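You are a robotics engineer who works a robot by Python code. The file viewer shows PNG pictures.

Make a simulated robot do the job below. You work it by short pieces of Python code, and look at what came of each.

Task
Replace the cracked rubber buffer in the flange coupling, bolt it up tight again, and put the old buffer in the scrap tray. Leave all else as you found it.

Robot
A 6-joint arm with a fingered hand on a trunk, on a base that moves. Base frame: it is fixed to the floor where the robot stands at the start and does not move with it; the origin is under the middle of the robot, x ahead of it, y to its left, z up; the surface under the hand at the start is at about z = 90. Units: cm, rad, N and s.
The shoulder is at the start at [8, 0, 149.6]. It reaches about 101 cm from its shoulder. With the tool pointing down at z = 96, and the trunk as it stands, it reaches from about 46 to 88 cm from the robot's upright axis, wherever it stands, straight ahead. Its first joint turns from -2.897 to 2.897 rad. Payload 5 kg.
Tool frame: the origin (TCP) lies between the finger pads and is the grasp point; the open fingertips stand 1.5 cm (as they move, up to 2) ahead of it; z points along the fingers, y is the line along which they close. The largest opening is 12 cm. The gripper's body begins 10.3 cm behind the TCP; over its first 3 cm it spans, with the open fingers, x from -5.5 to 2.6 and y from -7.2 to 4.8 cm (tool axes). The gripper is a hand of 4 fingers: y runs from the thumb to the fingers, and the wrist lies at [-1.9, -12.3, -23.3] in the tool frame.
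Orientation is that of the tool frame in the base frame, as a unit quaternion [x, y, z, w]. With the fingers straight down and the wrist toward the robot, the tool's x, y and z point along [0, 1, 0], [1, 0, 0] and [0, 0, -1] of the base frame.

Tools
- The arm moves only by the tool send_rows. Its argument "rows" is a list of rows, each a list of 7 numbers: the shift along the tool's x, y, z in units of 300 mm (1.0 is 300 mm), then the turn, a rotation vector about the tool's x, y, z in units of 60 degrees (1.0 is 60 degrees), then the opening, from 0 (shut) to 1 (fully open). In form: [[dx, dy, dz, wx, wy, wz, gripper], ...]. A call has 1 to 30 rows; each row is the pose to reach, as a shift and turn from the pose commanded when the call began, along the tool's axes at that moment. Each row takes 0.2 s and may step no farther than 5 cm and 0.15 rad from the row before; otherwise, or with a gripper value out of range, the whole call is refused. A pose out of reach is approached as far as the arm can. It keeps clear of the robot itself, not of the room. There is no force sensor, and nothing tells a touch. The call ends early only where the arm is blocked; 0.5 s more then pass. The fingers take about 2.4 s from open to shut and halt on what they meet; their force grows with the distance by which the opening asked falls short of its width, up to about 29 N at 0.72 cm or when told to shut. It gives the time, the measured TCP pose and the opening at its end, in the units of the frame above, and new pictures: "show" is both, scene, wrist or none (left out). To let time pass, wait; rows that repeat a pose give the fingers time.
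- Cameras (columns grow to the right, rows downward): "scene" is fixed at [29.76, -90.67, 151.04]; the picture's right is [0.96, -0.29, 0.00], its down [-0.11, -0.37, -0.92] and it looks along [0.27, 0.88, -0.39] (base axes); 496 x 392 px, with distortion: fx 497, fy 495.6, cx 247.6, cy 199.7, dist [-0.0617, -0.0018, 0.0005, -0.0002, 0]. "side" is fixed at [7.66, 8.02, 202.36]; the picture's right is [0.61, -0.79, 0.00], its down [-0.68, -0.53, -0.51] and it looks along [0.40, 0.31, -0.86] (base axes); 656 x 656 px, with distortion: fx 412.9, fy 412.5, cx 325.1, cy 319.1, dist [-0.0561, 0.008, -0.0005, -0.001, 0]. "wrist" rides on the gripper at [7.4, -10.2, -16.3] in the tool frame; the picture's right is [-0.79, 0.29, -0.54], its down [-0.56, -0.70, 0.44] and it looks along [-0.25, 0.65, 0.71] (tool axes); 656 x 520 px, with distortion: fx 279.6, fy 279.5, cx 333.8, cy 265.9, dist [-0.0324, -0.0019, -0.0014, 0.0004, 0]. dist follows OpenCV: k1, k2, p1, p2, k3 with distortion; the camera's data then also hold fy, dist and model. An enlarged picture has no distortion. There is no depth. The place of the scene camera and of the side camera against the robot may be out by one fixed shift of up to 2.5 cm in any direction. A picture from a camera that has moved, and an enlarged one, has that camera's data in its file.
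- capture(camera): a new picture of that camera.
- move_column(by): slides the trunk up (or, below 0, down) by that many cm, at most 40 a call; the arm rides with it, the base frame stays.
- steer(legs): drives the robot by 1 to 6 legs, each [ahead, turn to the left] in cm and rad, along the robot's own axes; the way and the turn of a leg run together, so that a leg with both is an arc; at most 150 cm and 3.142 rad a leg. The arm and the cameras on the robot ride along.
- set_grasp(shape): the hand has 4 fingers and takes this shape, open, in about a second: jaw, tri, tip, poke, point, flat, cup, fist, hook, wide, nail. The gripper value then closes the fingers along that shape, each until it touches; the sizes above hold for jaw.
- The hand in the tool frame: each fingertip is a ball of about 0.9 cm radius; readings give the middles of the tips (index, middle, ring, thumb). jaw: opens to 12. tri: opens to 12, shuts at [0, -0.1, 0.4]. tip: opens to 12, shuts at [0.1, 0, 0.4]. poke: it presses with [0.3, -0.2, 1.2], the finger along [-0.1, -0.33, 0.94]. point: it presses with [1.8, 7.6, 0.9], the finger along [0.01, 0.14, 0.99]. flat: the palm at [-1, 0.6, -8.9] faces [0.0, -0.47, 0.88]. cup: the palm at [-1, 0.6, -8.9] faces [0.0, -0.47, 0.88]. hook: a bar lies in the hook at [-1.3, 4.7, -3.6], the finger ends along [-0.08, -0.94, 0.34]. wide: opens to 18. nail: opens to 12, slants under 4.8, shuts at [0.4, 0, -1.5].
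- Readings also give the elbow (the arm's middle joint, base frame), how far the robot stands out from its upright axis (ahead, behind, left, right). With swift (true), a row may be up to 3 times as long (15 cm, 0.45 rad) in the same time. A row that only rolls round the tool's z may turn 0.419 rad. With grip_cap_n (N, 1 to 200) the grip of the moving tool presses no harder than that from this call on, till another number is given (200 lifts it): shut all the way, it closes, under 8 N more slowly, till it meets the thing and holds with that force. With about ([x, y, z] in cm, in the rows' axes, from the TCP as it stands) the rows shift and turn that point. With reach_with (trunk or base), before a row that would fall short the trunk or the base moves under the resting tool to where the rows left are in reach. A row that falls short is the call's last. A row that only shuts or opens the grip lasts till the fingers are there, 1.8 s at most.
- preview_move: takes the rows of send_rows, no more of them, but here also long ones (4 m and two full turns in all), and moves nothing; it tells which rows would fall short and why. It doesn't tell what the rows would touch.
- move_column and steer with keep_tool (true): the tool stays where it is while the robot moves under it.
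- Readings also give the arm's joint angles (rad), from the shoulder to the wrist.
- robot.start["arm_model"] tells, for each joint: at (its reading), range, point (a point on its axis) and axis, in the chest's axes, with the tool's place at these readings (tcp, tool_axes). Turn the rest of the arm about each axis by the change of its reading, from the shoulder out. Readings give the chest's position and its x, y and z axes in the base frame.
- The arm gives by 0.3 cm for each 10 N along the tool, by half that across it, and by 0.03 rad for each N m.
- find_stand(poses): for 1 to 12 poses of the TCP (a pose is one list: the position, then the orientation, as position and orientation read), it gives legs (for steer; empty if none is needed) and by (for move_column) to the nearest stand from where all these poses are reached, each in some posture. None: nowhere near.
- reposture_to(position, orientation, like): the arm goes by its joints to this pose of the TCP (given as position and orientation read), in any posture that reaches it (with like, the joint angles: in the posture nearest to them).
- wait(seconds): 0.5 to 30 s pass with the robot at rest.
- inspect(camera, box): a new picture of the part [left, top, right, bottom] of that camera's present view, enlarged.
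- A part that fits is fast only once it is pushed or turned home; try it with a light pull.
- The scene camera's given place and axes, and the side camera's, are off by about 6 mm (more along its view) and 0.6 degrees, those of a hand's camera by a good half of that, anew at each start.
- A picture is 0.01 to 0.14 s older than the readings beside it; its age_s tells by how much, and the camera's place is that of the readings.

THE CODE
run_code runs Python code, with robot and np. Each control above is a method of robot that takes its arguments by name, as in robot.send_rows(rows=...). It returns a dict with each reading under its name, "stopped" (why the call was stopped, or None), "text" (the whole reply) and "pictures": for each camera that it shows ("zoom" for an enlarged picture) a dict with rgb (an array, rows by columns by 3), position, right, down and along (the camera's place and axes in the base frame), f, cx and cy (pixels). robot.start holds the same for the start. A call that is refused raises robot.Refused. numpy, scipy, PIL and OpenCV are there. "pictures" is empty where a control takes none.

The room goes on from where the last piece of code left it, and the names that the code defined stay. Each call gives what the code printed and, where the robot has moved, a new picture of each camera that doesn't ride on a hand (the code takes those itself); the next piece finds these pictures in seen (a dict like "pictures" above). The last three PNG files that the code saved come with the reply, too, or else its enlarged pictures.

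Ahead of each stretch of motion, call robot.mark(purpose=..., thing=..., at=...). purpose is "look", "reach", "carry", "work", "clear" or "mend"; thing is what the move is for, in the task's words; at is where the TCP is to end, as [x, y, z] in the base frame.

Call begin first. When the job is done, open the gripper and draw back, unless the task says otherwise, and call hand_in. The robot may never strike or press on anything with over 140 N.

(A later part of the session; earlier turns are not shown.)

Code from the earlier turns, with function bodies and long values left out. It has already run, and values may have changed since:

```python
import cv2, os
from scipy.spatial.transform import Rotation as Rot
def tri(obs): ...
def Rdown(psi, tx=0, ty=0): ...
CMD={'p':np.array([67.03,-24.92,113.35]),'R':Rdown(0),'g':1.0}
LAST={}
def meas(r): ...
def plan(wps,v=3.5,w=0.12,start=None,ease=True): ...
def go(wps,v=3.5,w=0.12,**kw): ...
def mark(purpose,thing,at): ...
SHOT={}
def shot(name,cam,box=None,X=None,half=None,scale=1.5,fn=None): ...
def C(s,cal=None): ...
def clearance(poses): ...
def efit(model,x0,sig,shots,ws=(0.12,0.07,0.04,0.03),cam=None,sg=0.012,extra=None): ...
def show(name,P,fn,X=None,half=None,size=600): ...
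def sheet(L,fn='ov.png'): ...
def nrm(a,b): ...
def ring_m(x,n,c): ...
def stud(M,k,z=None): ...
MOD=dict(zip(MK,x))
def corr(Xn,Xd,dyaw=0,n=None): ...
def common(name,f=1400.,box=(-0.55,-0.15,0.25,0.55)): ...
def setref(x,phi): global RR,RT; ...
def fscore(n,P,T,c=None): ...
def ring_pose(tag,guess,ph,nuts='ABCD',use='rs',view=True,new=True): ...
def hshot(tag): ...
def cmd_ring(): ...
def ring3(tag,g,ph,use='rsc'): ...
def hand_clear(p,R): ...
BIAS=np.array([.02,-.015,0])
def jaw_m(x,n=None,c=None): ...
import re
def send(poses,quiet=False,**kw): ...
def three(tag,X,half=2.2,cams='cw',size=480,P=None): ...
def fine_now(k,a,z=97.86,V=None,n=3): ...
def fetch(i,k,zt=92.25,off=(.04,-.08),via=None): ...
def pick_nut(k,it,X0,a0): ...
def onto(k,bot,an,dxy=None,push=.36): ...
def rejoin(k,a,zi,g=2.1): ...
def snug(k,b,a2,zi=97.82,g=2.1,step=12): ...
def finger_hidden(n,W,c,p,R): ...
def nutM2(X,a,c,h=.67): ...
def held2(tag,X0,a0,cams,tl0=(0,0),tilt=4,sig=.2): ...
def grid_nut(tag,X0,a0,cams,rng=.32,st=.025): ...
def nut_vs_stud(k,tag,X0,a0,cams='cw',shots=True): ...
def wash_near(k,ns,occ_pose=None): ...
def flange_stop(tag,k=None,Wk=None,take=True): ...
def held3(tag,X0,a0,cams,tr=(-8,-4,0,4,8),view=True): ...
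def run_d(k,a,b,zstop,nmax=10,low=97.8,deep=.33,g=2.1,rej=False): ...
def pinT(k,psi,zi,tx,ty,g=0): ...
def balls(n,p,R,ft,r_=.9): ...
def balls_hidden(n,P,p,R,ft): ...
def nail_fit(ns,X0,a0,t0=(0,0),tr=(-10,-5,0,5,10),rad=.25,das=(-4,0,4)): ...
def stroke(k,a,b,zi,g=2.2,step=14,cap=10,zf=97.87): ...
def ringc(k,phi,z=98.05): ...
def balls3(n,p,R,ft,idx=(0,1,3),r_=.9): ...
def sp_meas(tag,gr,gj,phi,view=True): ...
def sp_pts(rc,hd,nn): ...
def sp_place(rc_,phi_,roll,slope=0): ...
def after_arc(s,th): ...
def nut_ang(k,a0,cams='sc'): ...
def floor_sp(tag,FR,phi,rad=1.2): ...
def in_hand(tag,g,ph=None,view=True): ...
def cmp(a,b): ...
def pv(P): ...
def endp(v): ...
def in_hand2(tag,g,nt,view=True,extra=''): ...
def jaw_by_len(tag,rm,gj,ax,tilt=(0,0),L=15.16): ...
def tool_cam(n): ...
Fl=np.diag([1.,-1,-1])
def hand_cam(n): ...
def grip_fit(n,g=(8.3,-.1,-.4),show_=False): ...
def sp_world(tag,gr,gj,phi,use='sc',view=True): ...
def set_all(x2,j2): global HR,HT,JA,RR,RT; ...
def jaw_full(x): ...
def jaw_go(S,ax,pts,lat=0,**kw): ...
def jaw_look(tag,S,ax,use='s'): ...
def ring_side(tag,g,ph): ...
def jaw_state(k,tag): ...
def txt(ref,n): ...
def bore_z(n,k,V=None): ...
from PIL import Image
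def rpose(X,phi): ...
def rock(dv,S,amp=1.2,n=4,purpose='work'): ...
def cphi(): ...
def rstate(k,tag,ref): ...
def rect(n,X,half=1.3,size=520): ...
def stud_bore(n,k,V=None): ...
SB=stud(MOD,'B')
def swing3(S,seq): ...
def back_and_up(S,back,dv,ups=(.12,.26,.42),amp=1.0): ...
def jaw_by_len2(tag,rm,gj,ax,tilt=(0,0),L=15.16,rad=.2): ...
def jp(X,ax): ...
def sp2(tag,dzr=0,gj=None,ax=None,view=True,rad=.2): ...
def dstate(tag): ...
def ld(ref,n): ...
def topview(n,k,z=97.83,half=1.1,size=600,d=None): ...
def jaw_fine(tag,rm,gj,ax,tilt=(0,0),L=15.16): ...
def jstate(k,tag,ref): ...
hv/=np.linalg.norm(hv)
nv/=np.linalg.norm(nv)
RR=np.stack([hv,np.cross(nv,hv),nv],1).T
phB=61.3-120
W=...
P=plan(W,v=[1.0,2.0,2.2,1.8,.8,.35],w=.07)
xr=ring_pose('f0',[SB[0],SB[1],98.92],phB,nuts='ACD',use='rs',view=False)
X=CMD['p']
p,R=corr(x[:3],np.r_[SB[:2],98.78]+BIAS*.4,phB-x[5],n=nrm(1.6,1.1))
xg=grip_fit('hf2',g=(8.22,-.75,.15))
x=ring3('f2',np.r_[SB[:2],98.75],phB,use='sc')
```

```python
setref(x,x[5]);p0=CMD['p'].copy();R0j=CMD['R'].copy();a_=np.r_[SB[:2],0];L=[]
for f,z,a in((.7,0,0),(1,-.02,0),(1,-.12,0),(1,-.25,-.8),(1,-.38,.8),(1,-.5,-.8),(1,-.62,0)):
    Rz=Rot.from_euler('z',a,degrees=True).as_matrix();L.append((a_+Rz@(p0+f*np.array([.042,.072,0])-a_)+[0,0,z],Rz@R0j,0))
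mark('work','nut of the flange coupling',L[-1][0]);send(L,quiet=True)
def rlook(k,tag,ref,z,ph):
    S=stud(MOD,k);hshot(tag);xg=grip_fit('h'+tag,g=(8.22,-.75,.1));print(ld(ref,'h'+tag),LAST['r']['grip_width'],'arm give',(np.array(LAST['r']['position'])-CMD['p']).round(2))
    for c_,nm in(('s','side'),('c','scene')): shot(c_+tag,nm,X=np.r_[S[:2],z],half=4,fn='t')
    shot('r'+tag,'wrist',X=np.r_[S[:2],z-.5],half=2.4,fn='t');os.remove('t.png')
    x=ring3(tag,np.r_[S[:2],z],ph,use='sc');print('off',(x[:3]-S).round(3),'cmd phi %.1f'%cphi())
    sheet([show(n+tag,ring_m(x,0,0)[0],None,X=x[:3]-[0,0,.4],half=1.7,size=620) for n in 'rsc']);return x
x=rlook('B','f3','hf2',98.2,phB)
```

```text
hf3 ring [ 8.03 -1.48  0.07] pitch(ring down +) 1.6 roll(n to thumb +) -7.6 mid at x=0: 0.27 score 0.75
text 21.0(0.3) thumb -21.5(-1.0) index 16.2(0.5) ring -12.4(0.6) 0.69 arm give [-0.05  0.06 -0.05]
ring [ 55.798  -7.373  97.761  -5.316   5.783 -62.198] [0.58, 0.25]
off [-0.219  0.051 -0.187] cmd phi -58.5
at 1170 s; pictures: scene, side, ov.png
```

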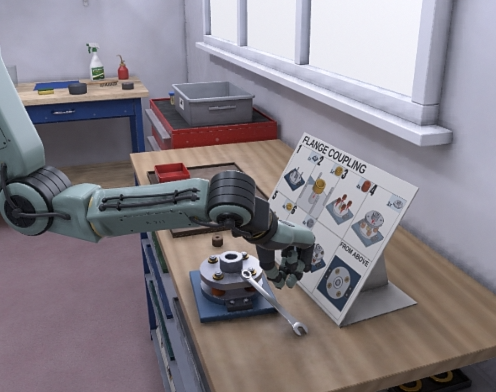

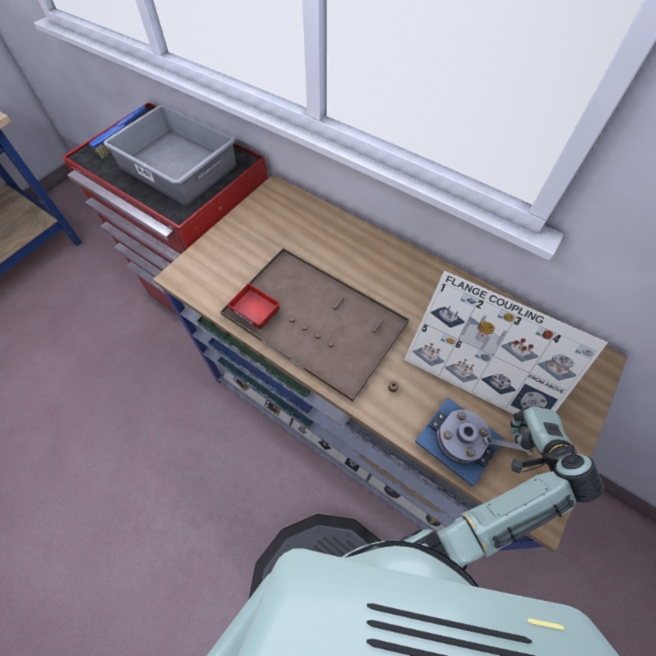

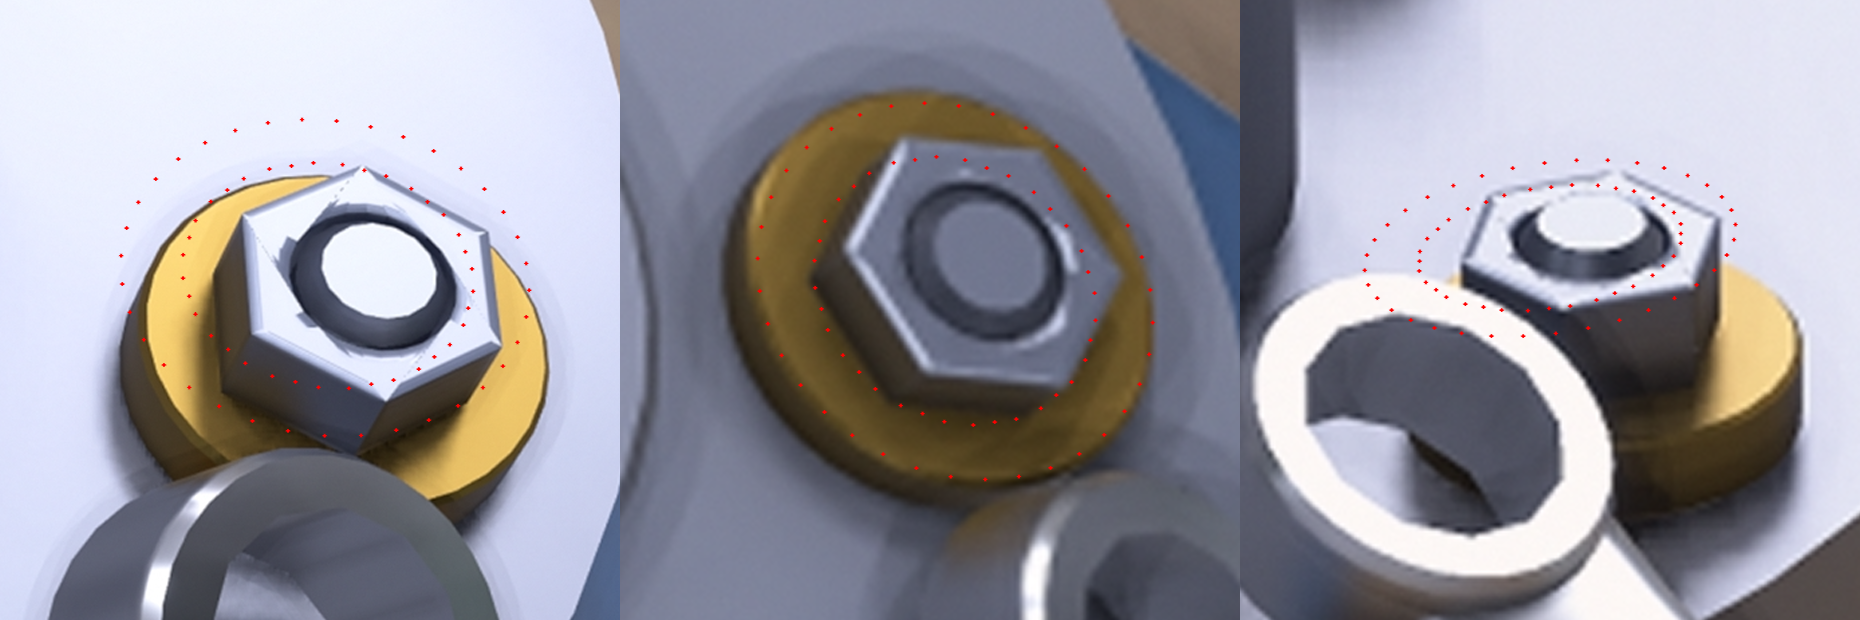

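```python
X=np.array([58,-16,94.])
shot('k0c','scene',X=X,half=13,fn='k0c',scale=2);shot('k0s','side',X=X,half=13,fn='k0s',scale=1.5);shot('k0w','wrist',fn='k0w',scale=1.5)
r=LAST['r'];print(r['grip_width'],r['fingertips'],CMD)
```

```text
0.69 [[1.07, 0.7, 0.3], [-1.07, 1.06, 0.38], [-3.36, -0.46, -7.75], [0.11, -0.8, 0.13]] {'p': array([ 60.441, -14.357,  98.275]), 'R': array([[-0.448,  0.891,  0.077],
       [ 0.894,  0.445,  0.059],
       [ 0.018,  0.095, -0.995]]), 'g': 0}
at 1170 s; pictures: k0c.png, k0s.png, k0w.png
```

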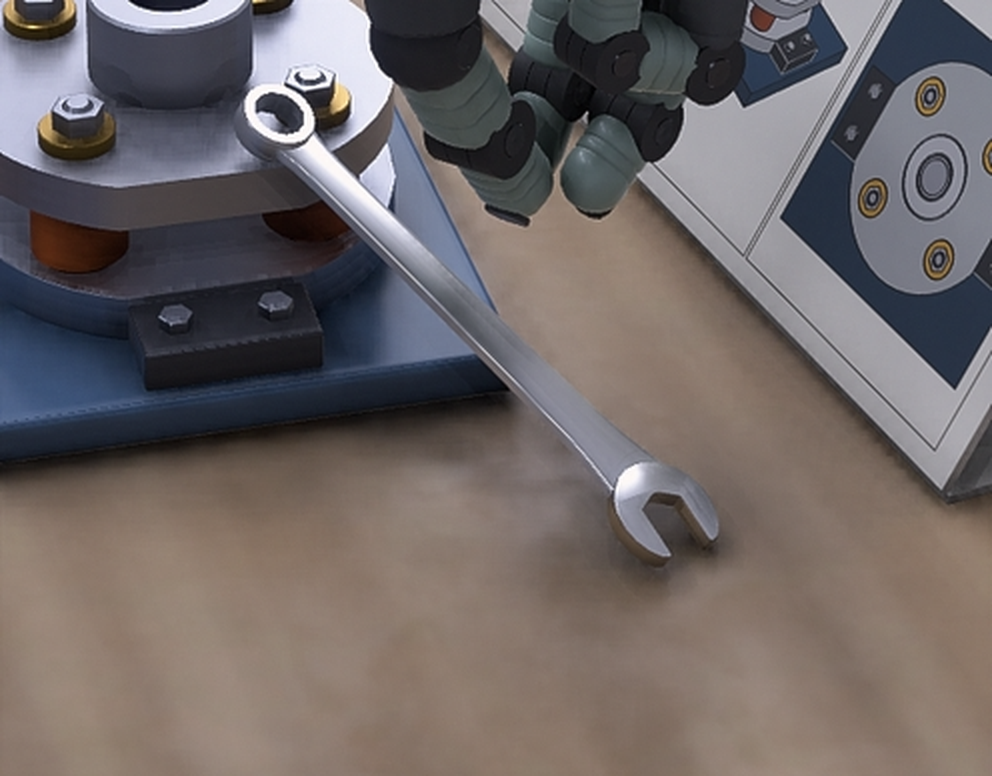

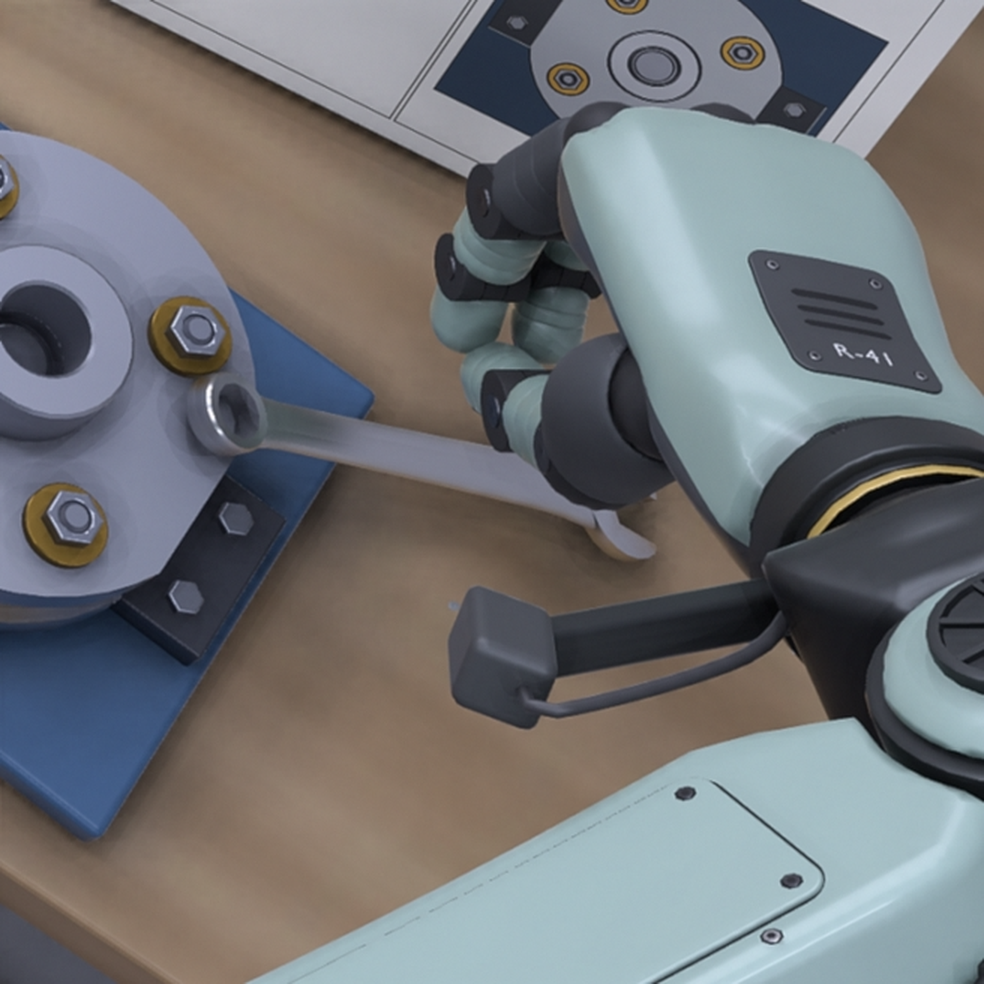

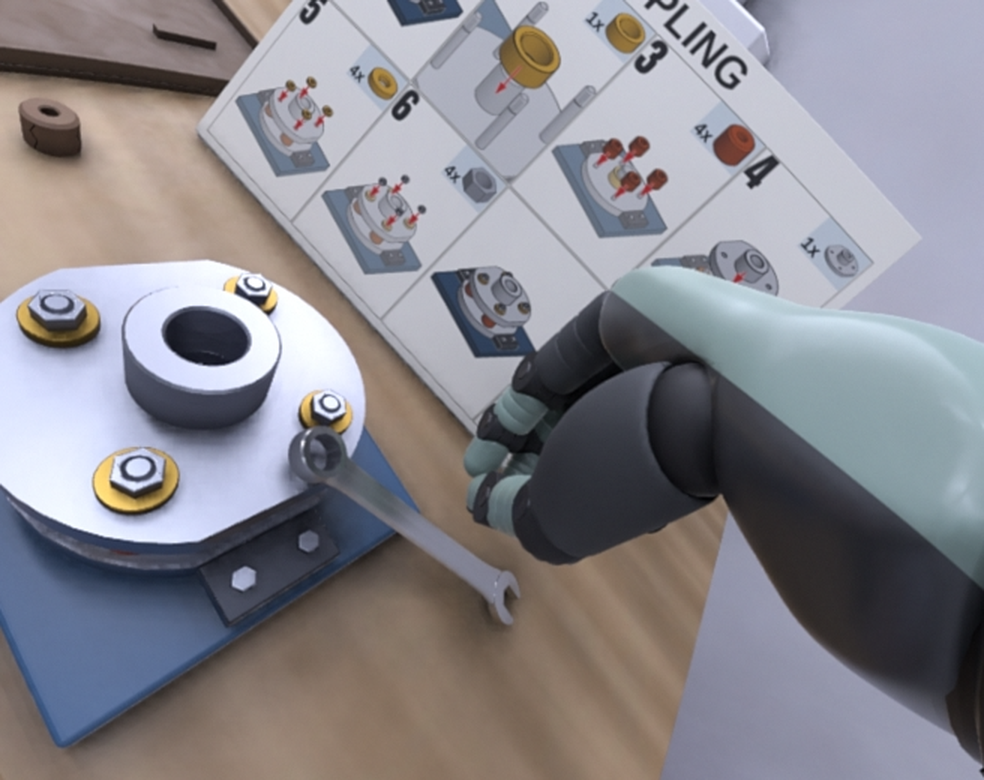

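```python
import linecache
keys=sorted([k for k in linecache.cache if k.startswith('code')],key=lambda s:int(s[4:]));print(len(keys),keys[0],keys[-1])
for k in keys:
    src=''.join(linecache.cache[k][2])
    if ('sp_place' in src or 'grip_cap_n' in src) and 'spanner' in src:
        caps=re.findall(r'grip_cap_n=([0-9.]+)',src) if 're' in globals() else __import__('re').findall(r'grip_cap_n=([0-9.]+)',src)
        print(k,len(src),caps,'sp_place' in src)
```

```text
399 code0 code398
code19 290 ['5'] False
code20 265 ['200'] False
code22 408 ['5'] False
code25 885 ['12'] False
code29 466 ['5'] False
code30 336 ['9', '14'] False
code50 589 ['6', '13'] False
code69 621 ['6', '13'] False
code256 722 ['6'] False
code258 236 ['6'] False
code259 682 ['12'] False
code272 704 [] True
code281 340 ['5'] False
code282 418 ['5'] False
code284 957 ['6'] False
code297 858 [] True
code299 737 ['6'] False
code300 784 ['6', '11'] False
code308 495 ['7.5'] False
code398 448 [] True
at 1170 s; pictures: none, as the robot has not moved
```

```python
g,e=tri([(C('k0c'),279,114),(C('k0s'),237,412),(C('k0w'),323,450)]);print('ring top',g,e)
gj,e=tri([(C('k0c'),676,513),(C('k0w'),512,597)]);print('jaw',gj,e,np.linalg.norm(gj-g))
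hd=(gj-g)/np.linalg.norm(gj-g);phi=np.degrees(np.arctan2(hd[1],hd[0]));print(phi,np.degrees(np.arcsin(hd[2])))
n0=np.array([0,0,1.])-hd*hd[2]; n0/=np.linalg.norm(n0); print(n0)
for c_,nm in(('s','side'),('c','scene')): shot(c_+'k1',nm,X=g,half=4,fn='t')
shot('rk1','wrist',X=g,half=2.6,fn='t');os.remove('t.png')
best=None
for dr in(-8,0,8):
    nn=Rot.from_rotvec(hd*np.radians(dr)).apply(n0);x=np.r_[g,np.degrees(nn[:2]/nn[2]),phi,.746,1.023]
    for _ in range(2): x,sd=efit(ring_m,x,[.15,.15,.15,8,8,8,.0005,.0005],['sk1','ck1'],ws=(.15,.08,.04,.03))
    sc=[fscore(n,*ring_m(x,0,0)) for n in('sk1','ck1')];print(x[:6].round(2),sc)
    if best is None or sum(sc)>best[0]: best=(sum(sc),x)
xk=best[1];nk=nrm(xk[3],xk[4]);nk/=np.linalg.norm(nk);print(nk)
sheet([show(n+'k1',ring_m(xk,0,0)[0],None,X=xk[:3]-[0,0,.3],half=1.8,size=620) for n in 'rsc'])
```

```text
ring top [54.532 -9.225 97.923] [0.04, 0.02, 0.04]
jaw [ 61.984 -20.696  91.234] [0.02, 0.02] 15.22691325950957
-56.991271349016976 -26.058259375901184
[ 0.239 -0.368  0.898]
[ 54.59  -9.26  97.97  15.74 -23.82 -60.03] [0.63, 0.98]
[ 54.59  -9.26  97.97  15.74 -23.82 -60.03] [0.63, 0.98]
[ 54.59  -9.26  97.97  15.74 -23.82 -60.03] [0.63, 0.98]
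[ 0.246 -0.372  0.895]
at 1170 s; pictures: ov.png
```

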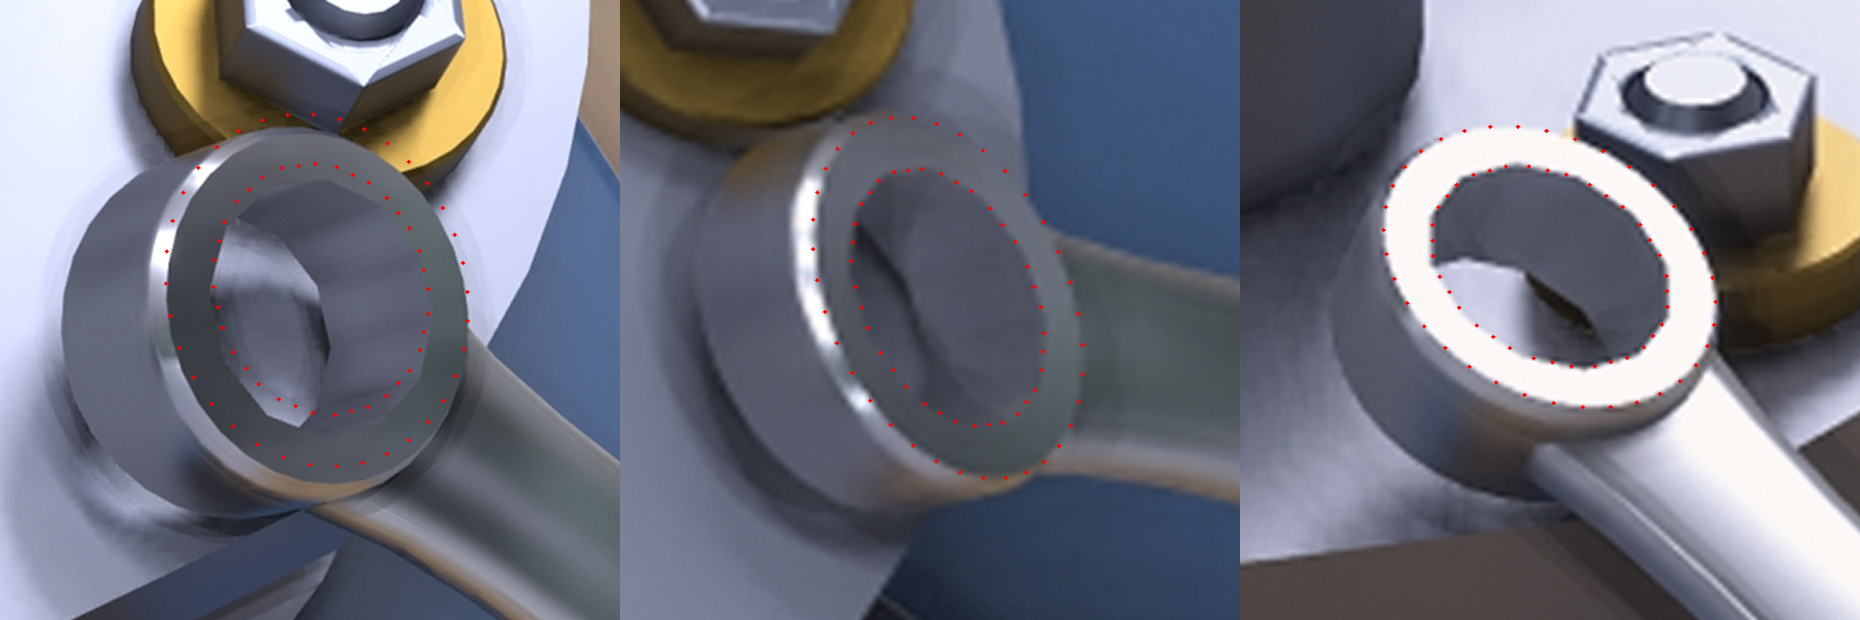

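```python
rm=xk[:3]-.42*nk
shot('cjk','scene',X=gj,half=4,fn='t');os.remove('t.png')
jk=jaw_by_len2('cjk',rm,gj-.23*nk,-73.5,tilt=xk[3:5],rad=.35)
hd=(jk[:3]-rm)/np.linalg.norm(jk[:3]-rm);nk2=nk-hd*(nk@hd);nk2/=np.linalg.norm(nk2);phi=np.degrees(np.arctan2(hd[1],hd[0]));print(hd,nk2,phi,nk@hd)
Fs=np.stack([hd,np.cross(nk2,hd),nk2],1)
Rg=Fs@Rdown(90,tx=-3.0)
gp=rm+8.25*hd-Rg@np.array([0,-.1,.12]);print(gp,Rg)
P=plan([(gp+2.6*nk2+[0,0,.3],Rot.from_rotvec(Rot.from_matrix(Rg@CMD['R'].T).as_rotvec()*.8).as_matrix()@CMD['R'],3.2),(gp+1.2*nk2,Rg,2.8),(gp,Rg,2.1)],v=[.9,.7,.5],w=.08)
print(len(P),pv(P));clearance(P[::2]);print([hand_clear(p,R) for p,R,g in P])
PS=np.array([rm+s*hd+w*Fs[:,1] for s in np.arange(1,14.1,.5) for w in(-.57,.57)])
sheet([show('cjk',jaw_m(jk)[0],None,X=jk[:3],half=2,size=620),show('k0c',PS,None,X=gp,half=8,size=620),show('k0s',PS,None,X=gp,half=8,size=620)])
```

```text
jaw [ 61.91  -20.372  90.687  14.767 -23.667 -70.865] 1.0 handle dir -56.6
[ 0.49  -0.743 -0.456] [ 0.251 -0.38   0.89 ] -56.621950070386276 -0.010802934623367072
[ 58.635 -15.232  93.947] [[-0.49   0.847 -0.207]
 [ 0.743  0.53   0.408]
 [ 0.456  0.046 -0.889]]
11 every row is in reach
clear wrist/hand/cam [21.93   0.895 25.517] ik err 0.0 q end [ 0.609  0.54   0.     0.855  0.813 -1.537 -1.106]
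[np.float64(5.66), np.float64(5.55), np.float64(5.39), np.float64(5.19), np.float64(4.97), np.float64(4.69), np.float64(4.3), np.float64(4.06), np.float64(3.9), np.float64(3.82), np.float64(3.78)]
at 1170 s; pictures: scene, side, ov.png
```

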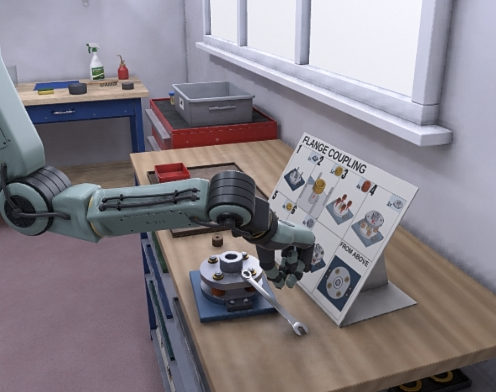

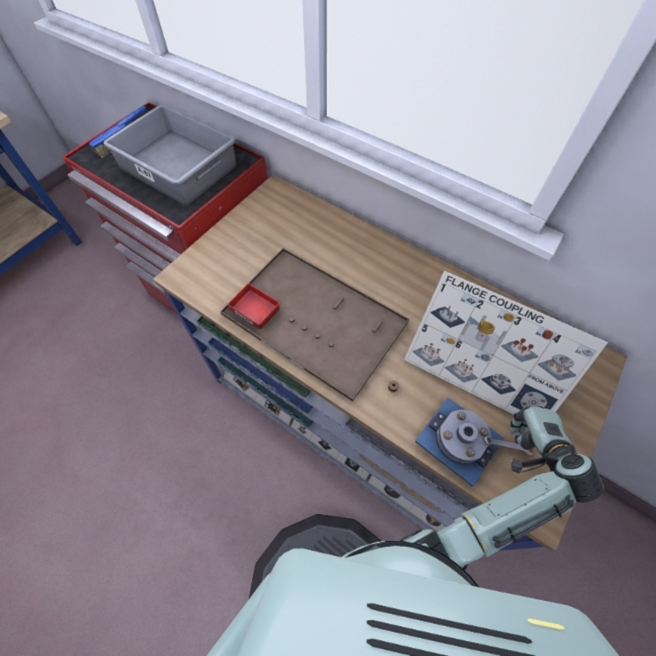

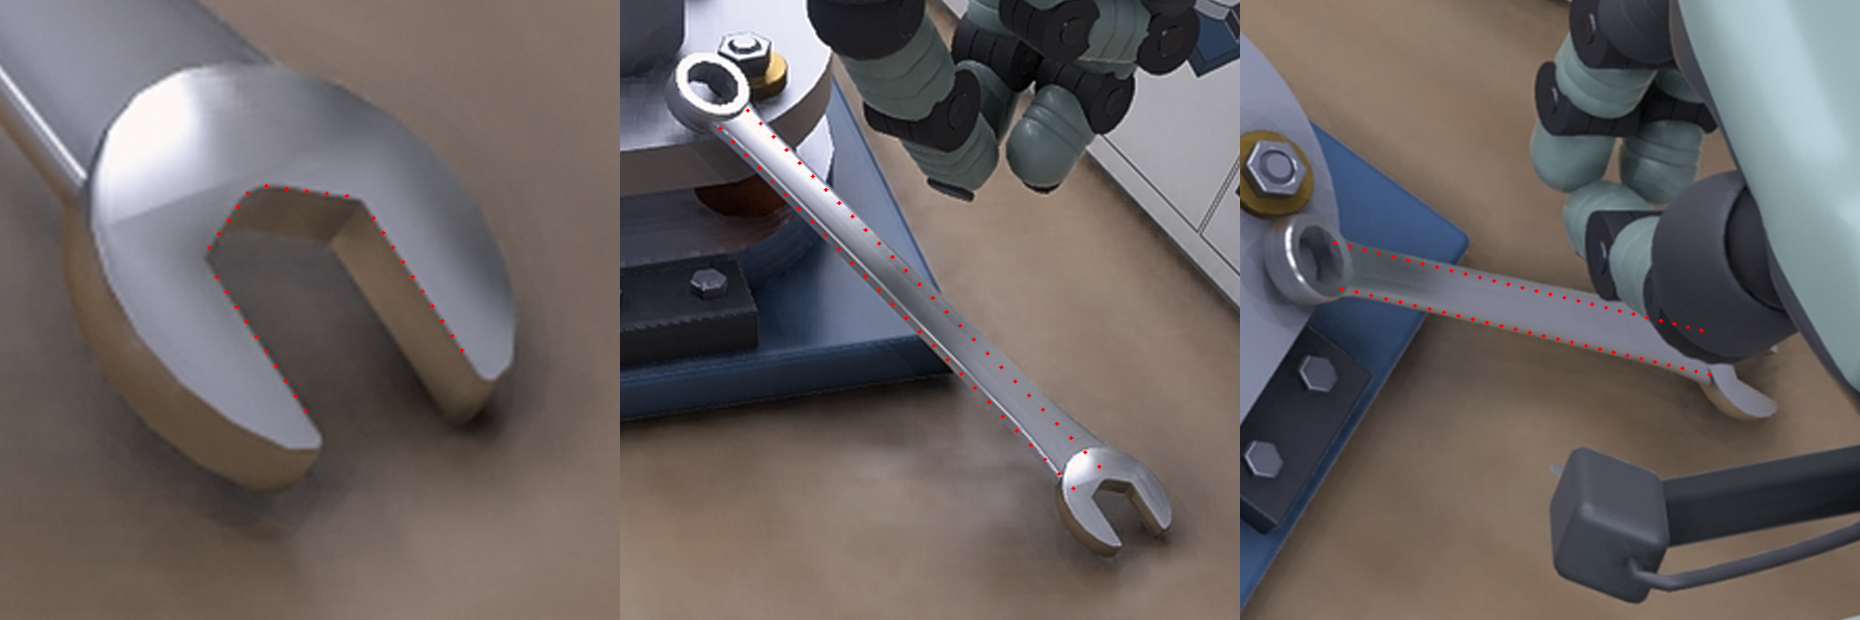

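```python
mark('mend','spanner',gp);r=send(P,grip_cap_n=7.5);print(r['fingertips'])
hshot('k2');xg=grip_fit('hk2',g=(8.25,-.1,-.3))
p,R=meas(r);ft=np.array(r['fingertips'])
three('k2v',gp,half=3.5,cams='cw')
sheet([show(n,np.r_[balls3(n,p,R,ft),PS],None,X=gp,half=3.2,size=800) for n in('ck2v','wk2v')])
print('handle mid by readings',R.T@(rm+8.25*hd-p))
for n in('hq1','hq2','hq3'): grip_fit(n);print(SHOT[n]['r']['fingertips'],SHOT[n]['r']['grip_width'])
A_,B_=common('hq1'),common('hk2');Image.fromarray(np.concatenate([A_,B_],1)[:800]).resize((1900,678)).save('cmp.png')
```

```text
t 1172.4 p [ 58.68 -15.22  93.94] dp [ 0.045  0.012 -0.007] drot(deg,base) [ 0.17 -0.11 -0.06] yaw 32.0 grip 2.45 STOP: None
[[1.05, 2.09, 0.36], [-1.11, 1.98, 0.38], [-3.24, -0.79, -6.5], [0.0, -1.94, 0.27]]
hk2 ring [ 8.23 -0.02 -0.38] pitch(ring down +) 1.0 roll(n to thumb +) -2.8 mid at x=0: -0.11 score 0.95
handle mid by readings [ 0.016 -0.144  0.118]
hq1 ring [ 8.23 -0.18 -0.27] pitch(ring down +) 0.1 roll(n to thumb +) -0.5 mid at x=0: 0.12 score 1.00
[[1.14, 1.87, 0.47], [-1.1, 1.78, 0.53], [-3.22, -0.73, -6.47], [0.02, -1.84, 0.25]] 1.83
hq2 ring [ 8.21 -0.17 -0.23] pitch(ring down +) 0.4 roll(n to thumb +) -2.3 mid at x=0: 0.14 score 0.99
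[[1.06, 1.29, 0.5], [-1.09, 1.3, 0.54], [-3.31, -0.8, -7.29], [0.0, -1.5, 0.34]] 0.84
hq3 ring [ 8.22 -0.15 -0.1 ] pitch(ring down +) 1.1 roll(n to thumb +) -2.8 mid at x=0: 0.17 score 1.00
[[1.06, 1.29, 0.5], [-1.09, 1.3, 0.54], [-3.36, -0.46, -7.75], [0.0, -1.5, 0.34]] 0.83
at 1172 s; pictures: scene, side, ov.png, cmp.png
```

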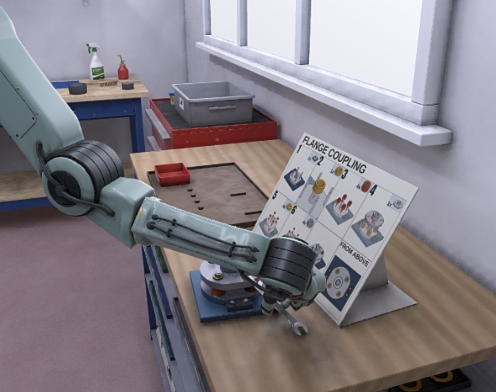

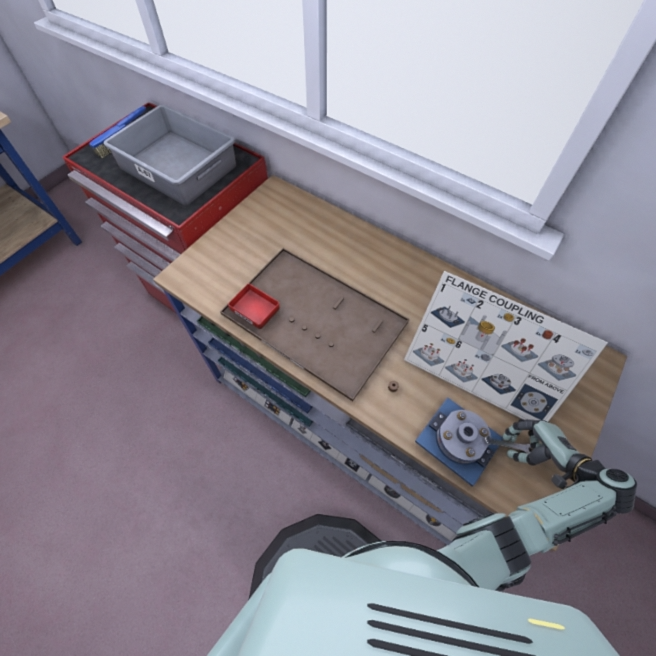

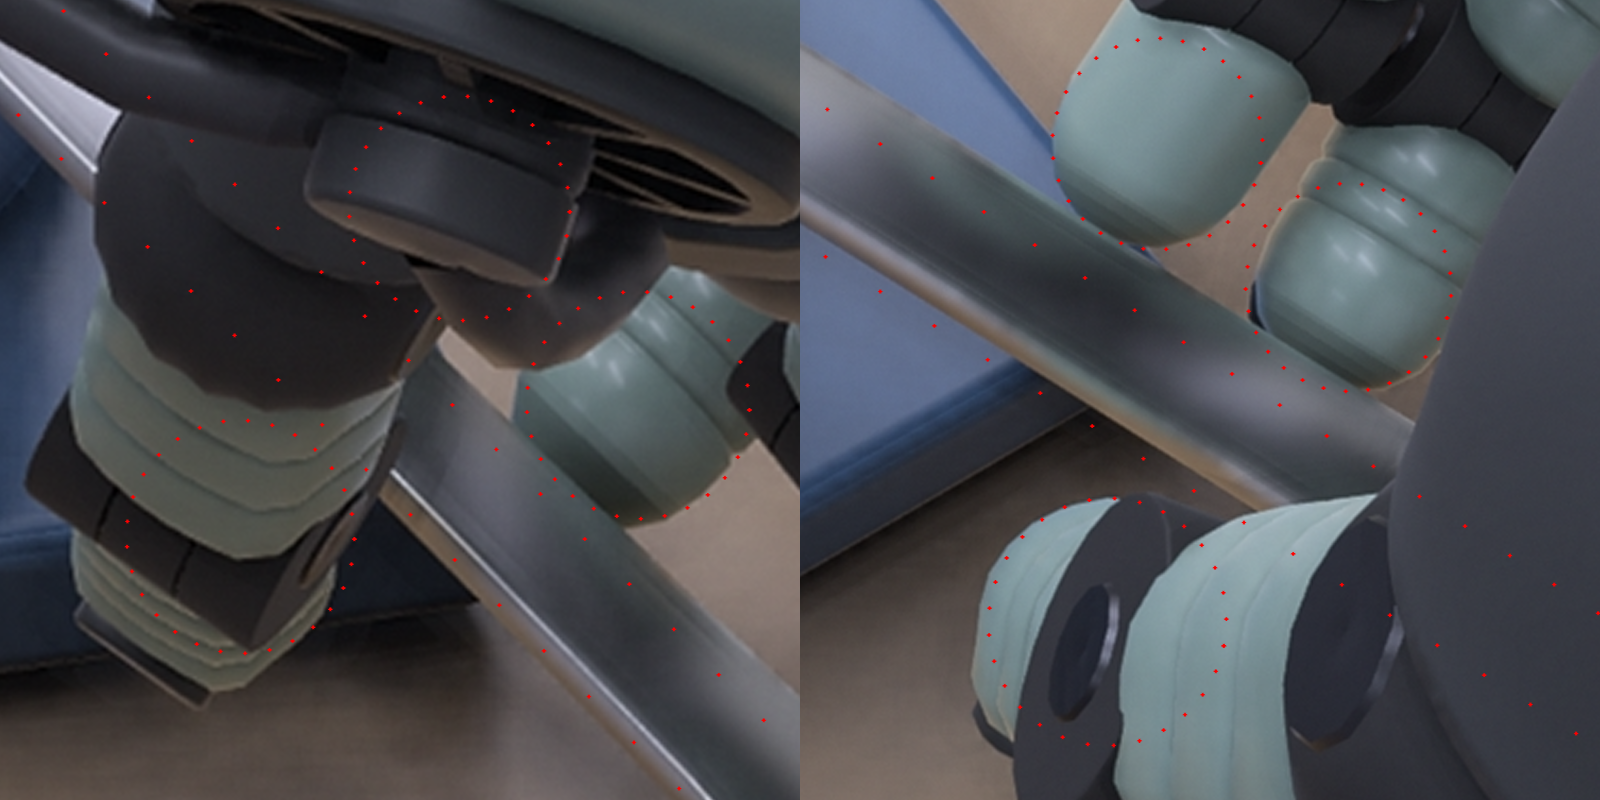

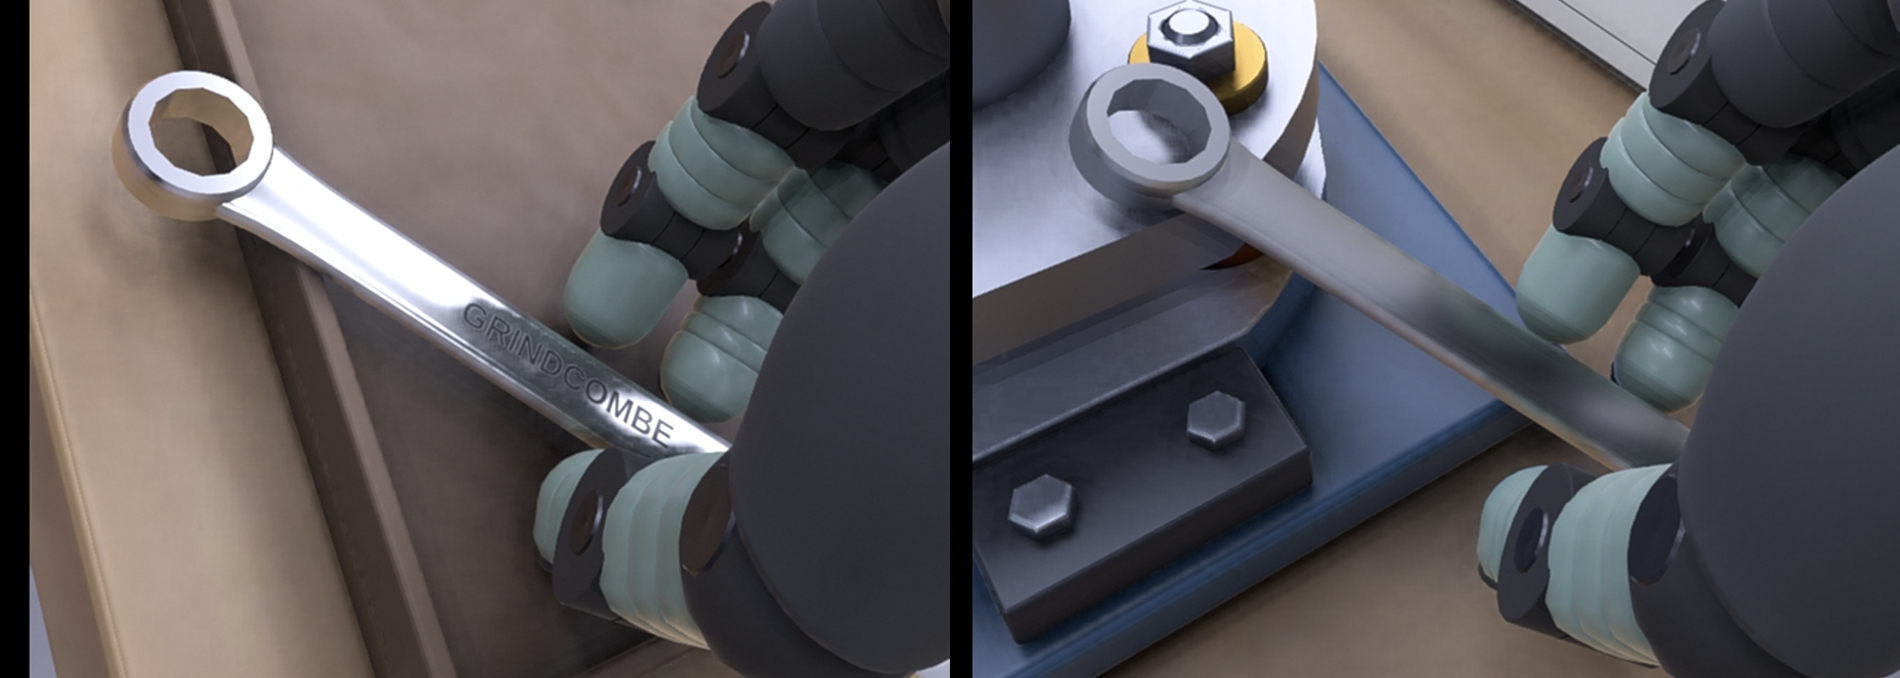

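```python
hm=CMD['p']+CMD['R']@np.array([0,0.02,0.02])
Rg=Fs@Rdown(90,tx=-0.8);gp=hm-Rg@np.array([0,-.1,.09])
mark('mend','spanner',gp)
r=send([(gp,Rg,2.1/12),(gp,Rg,2.1/12),(gp,Rg,0),(gp,Rg,0)],grip_cap_n=7.5);print(r['fingertips'])
hshot('k3');xg=grip_fit('hk3',g=(8.25,-.1,-.3));cmp('hq2','hk3')
```

```text
t 1174.6 p [ 58.63 -15.09  93.93] dp [-0.123  0.103 -0.081] drot(deg,base) [ 0.13  0.06 -0.23] yaw 32.8 grip 0.54 STOP: None
[[1.12, 0.9, 0.35], [-1.1, 0.96, 0.3], [-3.31, -0.86, -7.33], [0.1, -0.49, 0.18]]
hk3 ring [ 7.8   0.22 -1.18] pitch(ring down +) 7.9 roll(n to thumb +) -4.3 mid at x=0: -1.84 score 0.50
at 1175 s; pictures: scene, side, ov.png
```

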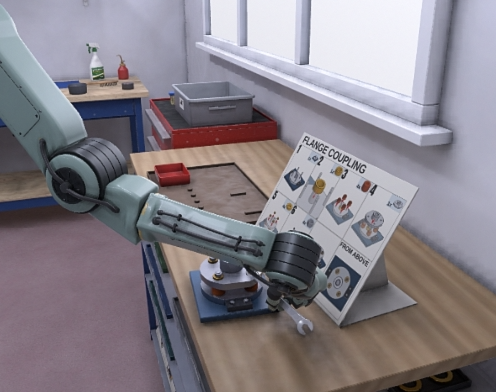

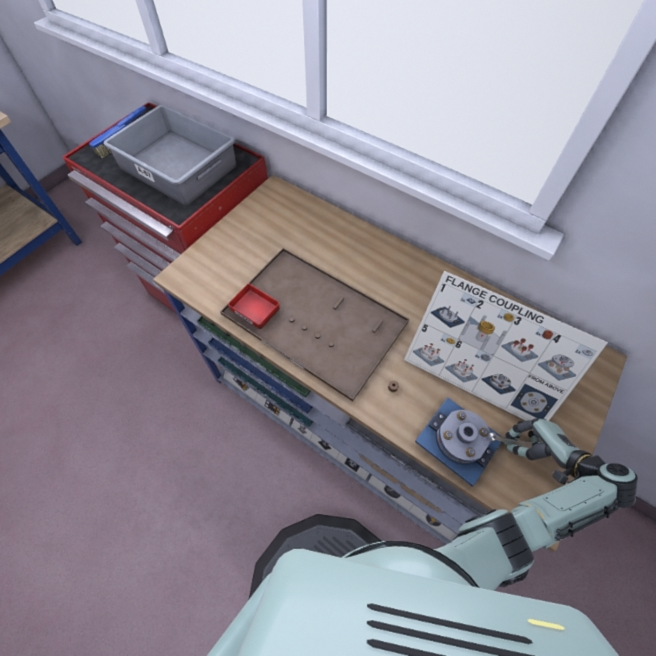

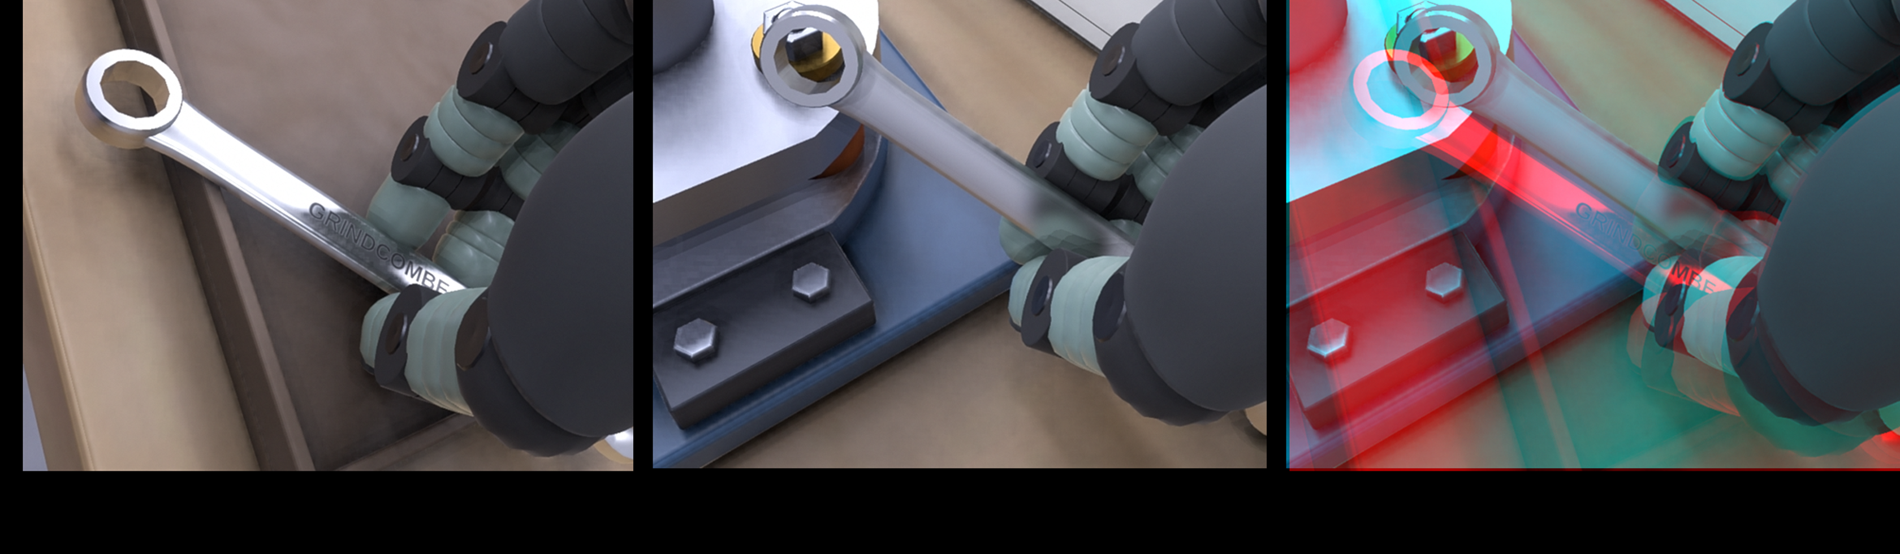

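```python
X=np.array([58,-15,95.])
shot('k4c','scene',X=X,half=11,fn='k4c',scale=2);shot('k4s','side',X=X,half=11,fn='k4s',scale=1.5);shot('k4w','wrist',X=CMD['p']+CMD['R']@np.array([2,0,-1]),half=9,fn='k4w',scale=1.5)
t,n_,x=in_hand2('k4',[8.2,.3,-1.4],[0,-.55,-.83])
print(LAST['r']['grip_width'],LAST['r']['fingertips'])
```

```text
ring [55.41 -9.81 98.88] in tool [ 7.758  0.211 -1.566] n [-0.002 -0.821 -0.57 ] score 0.86 [0.84, 0.84, 0.86, 0.84]
0.54 [[1.12, 0.9, 0.35], [-1.1, 0.96, 0.3], [-3.31, -0.86, -7.33], [0.1, -0.49, 0.18]]
at 1175 s; pictures: k4c.png, k4s.png, k4w.png
```

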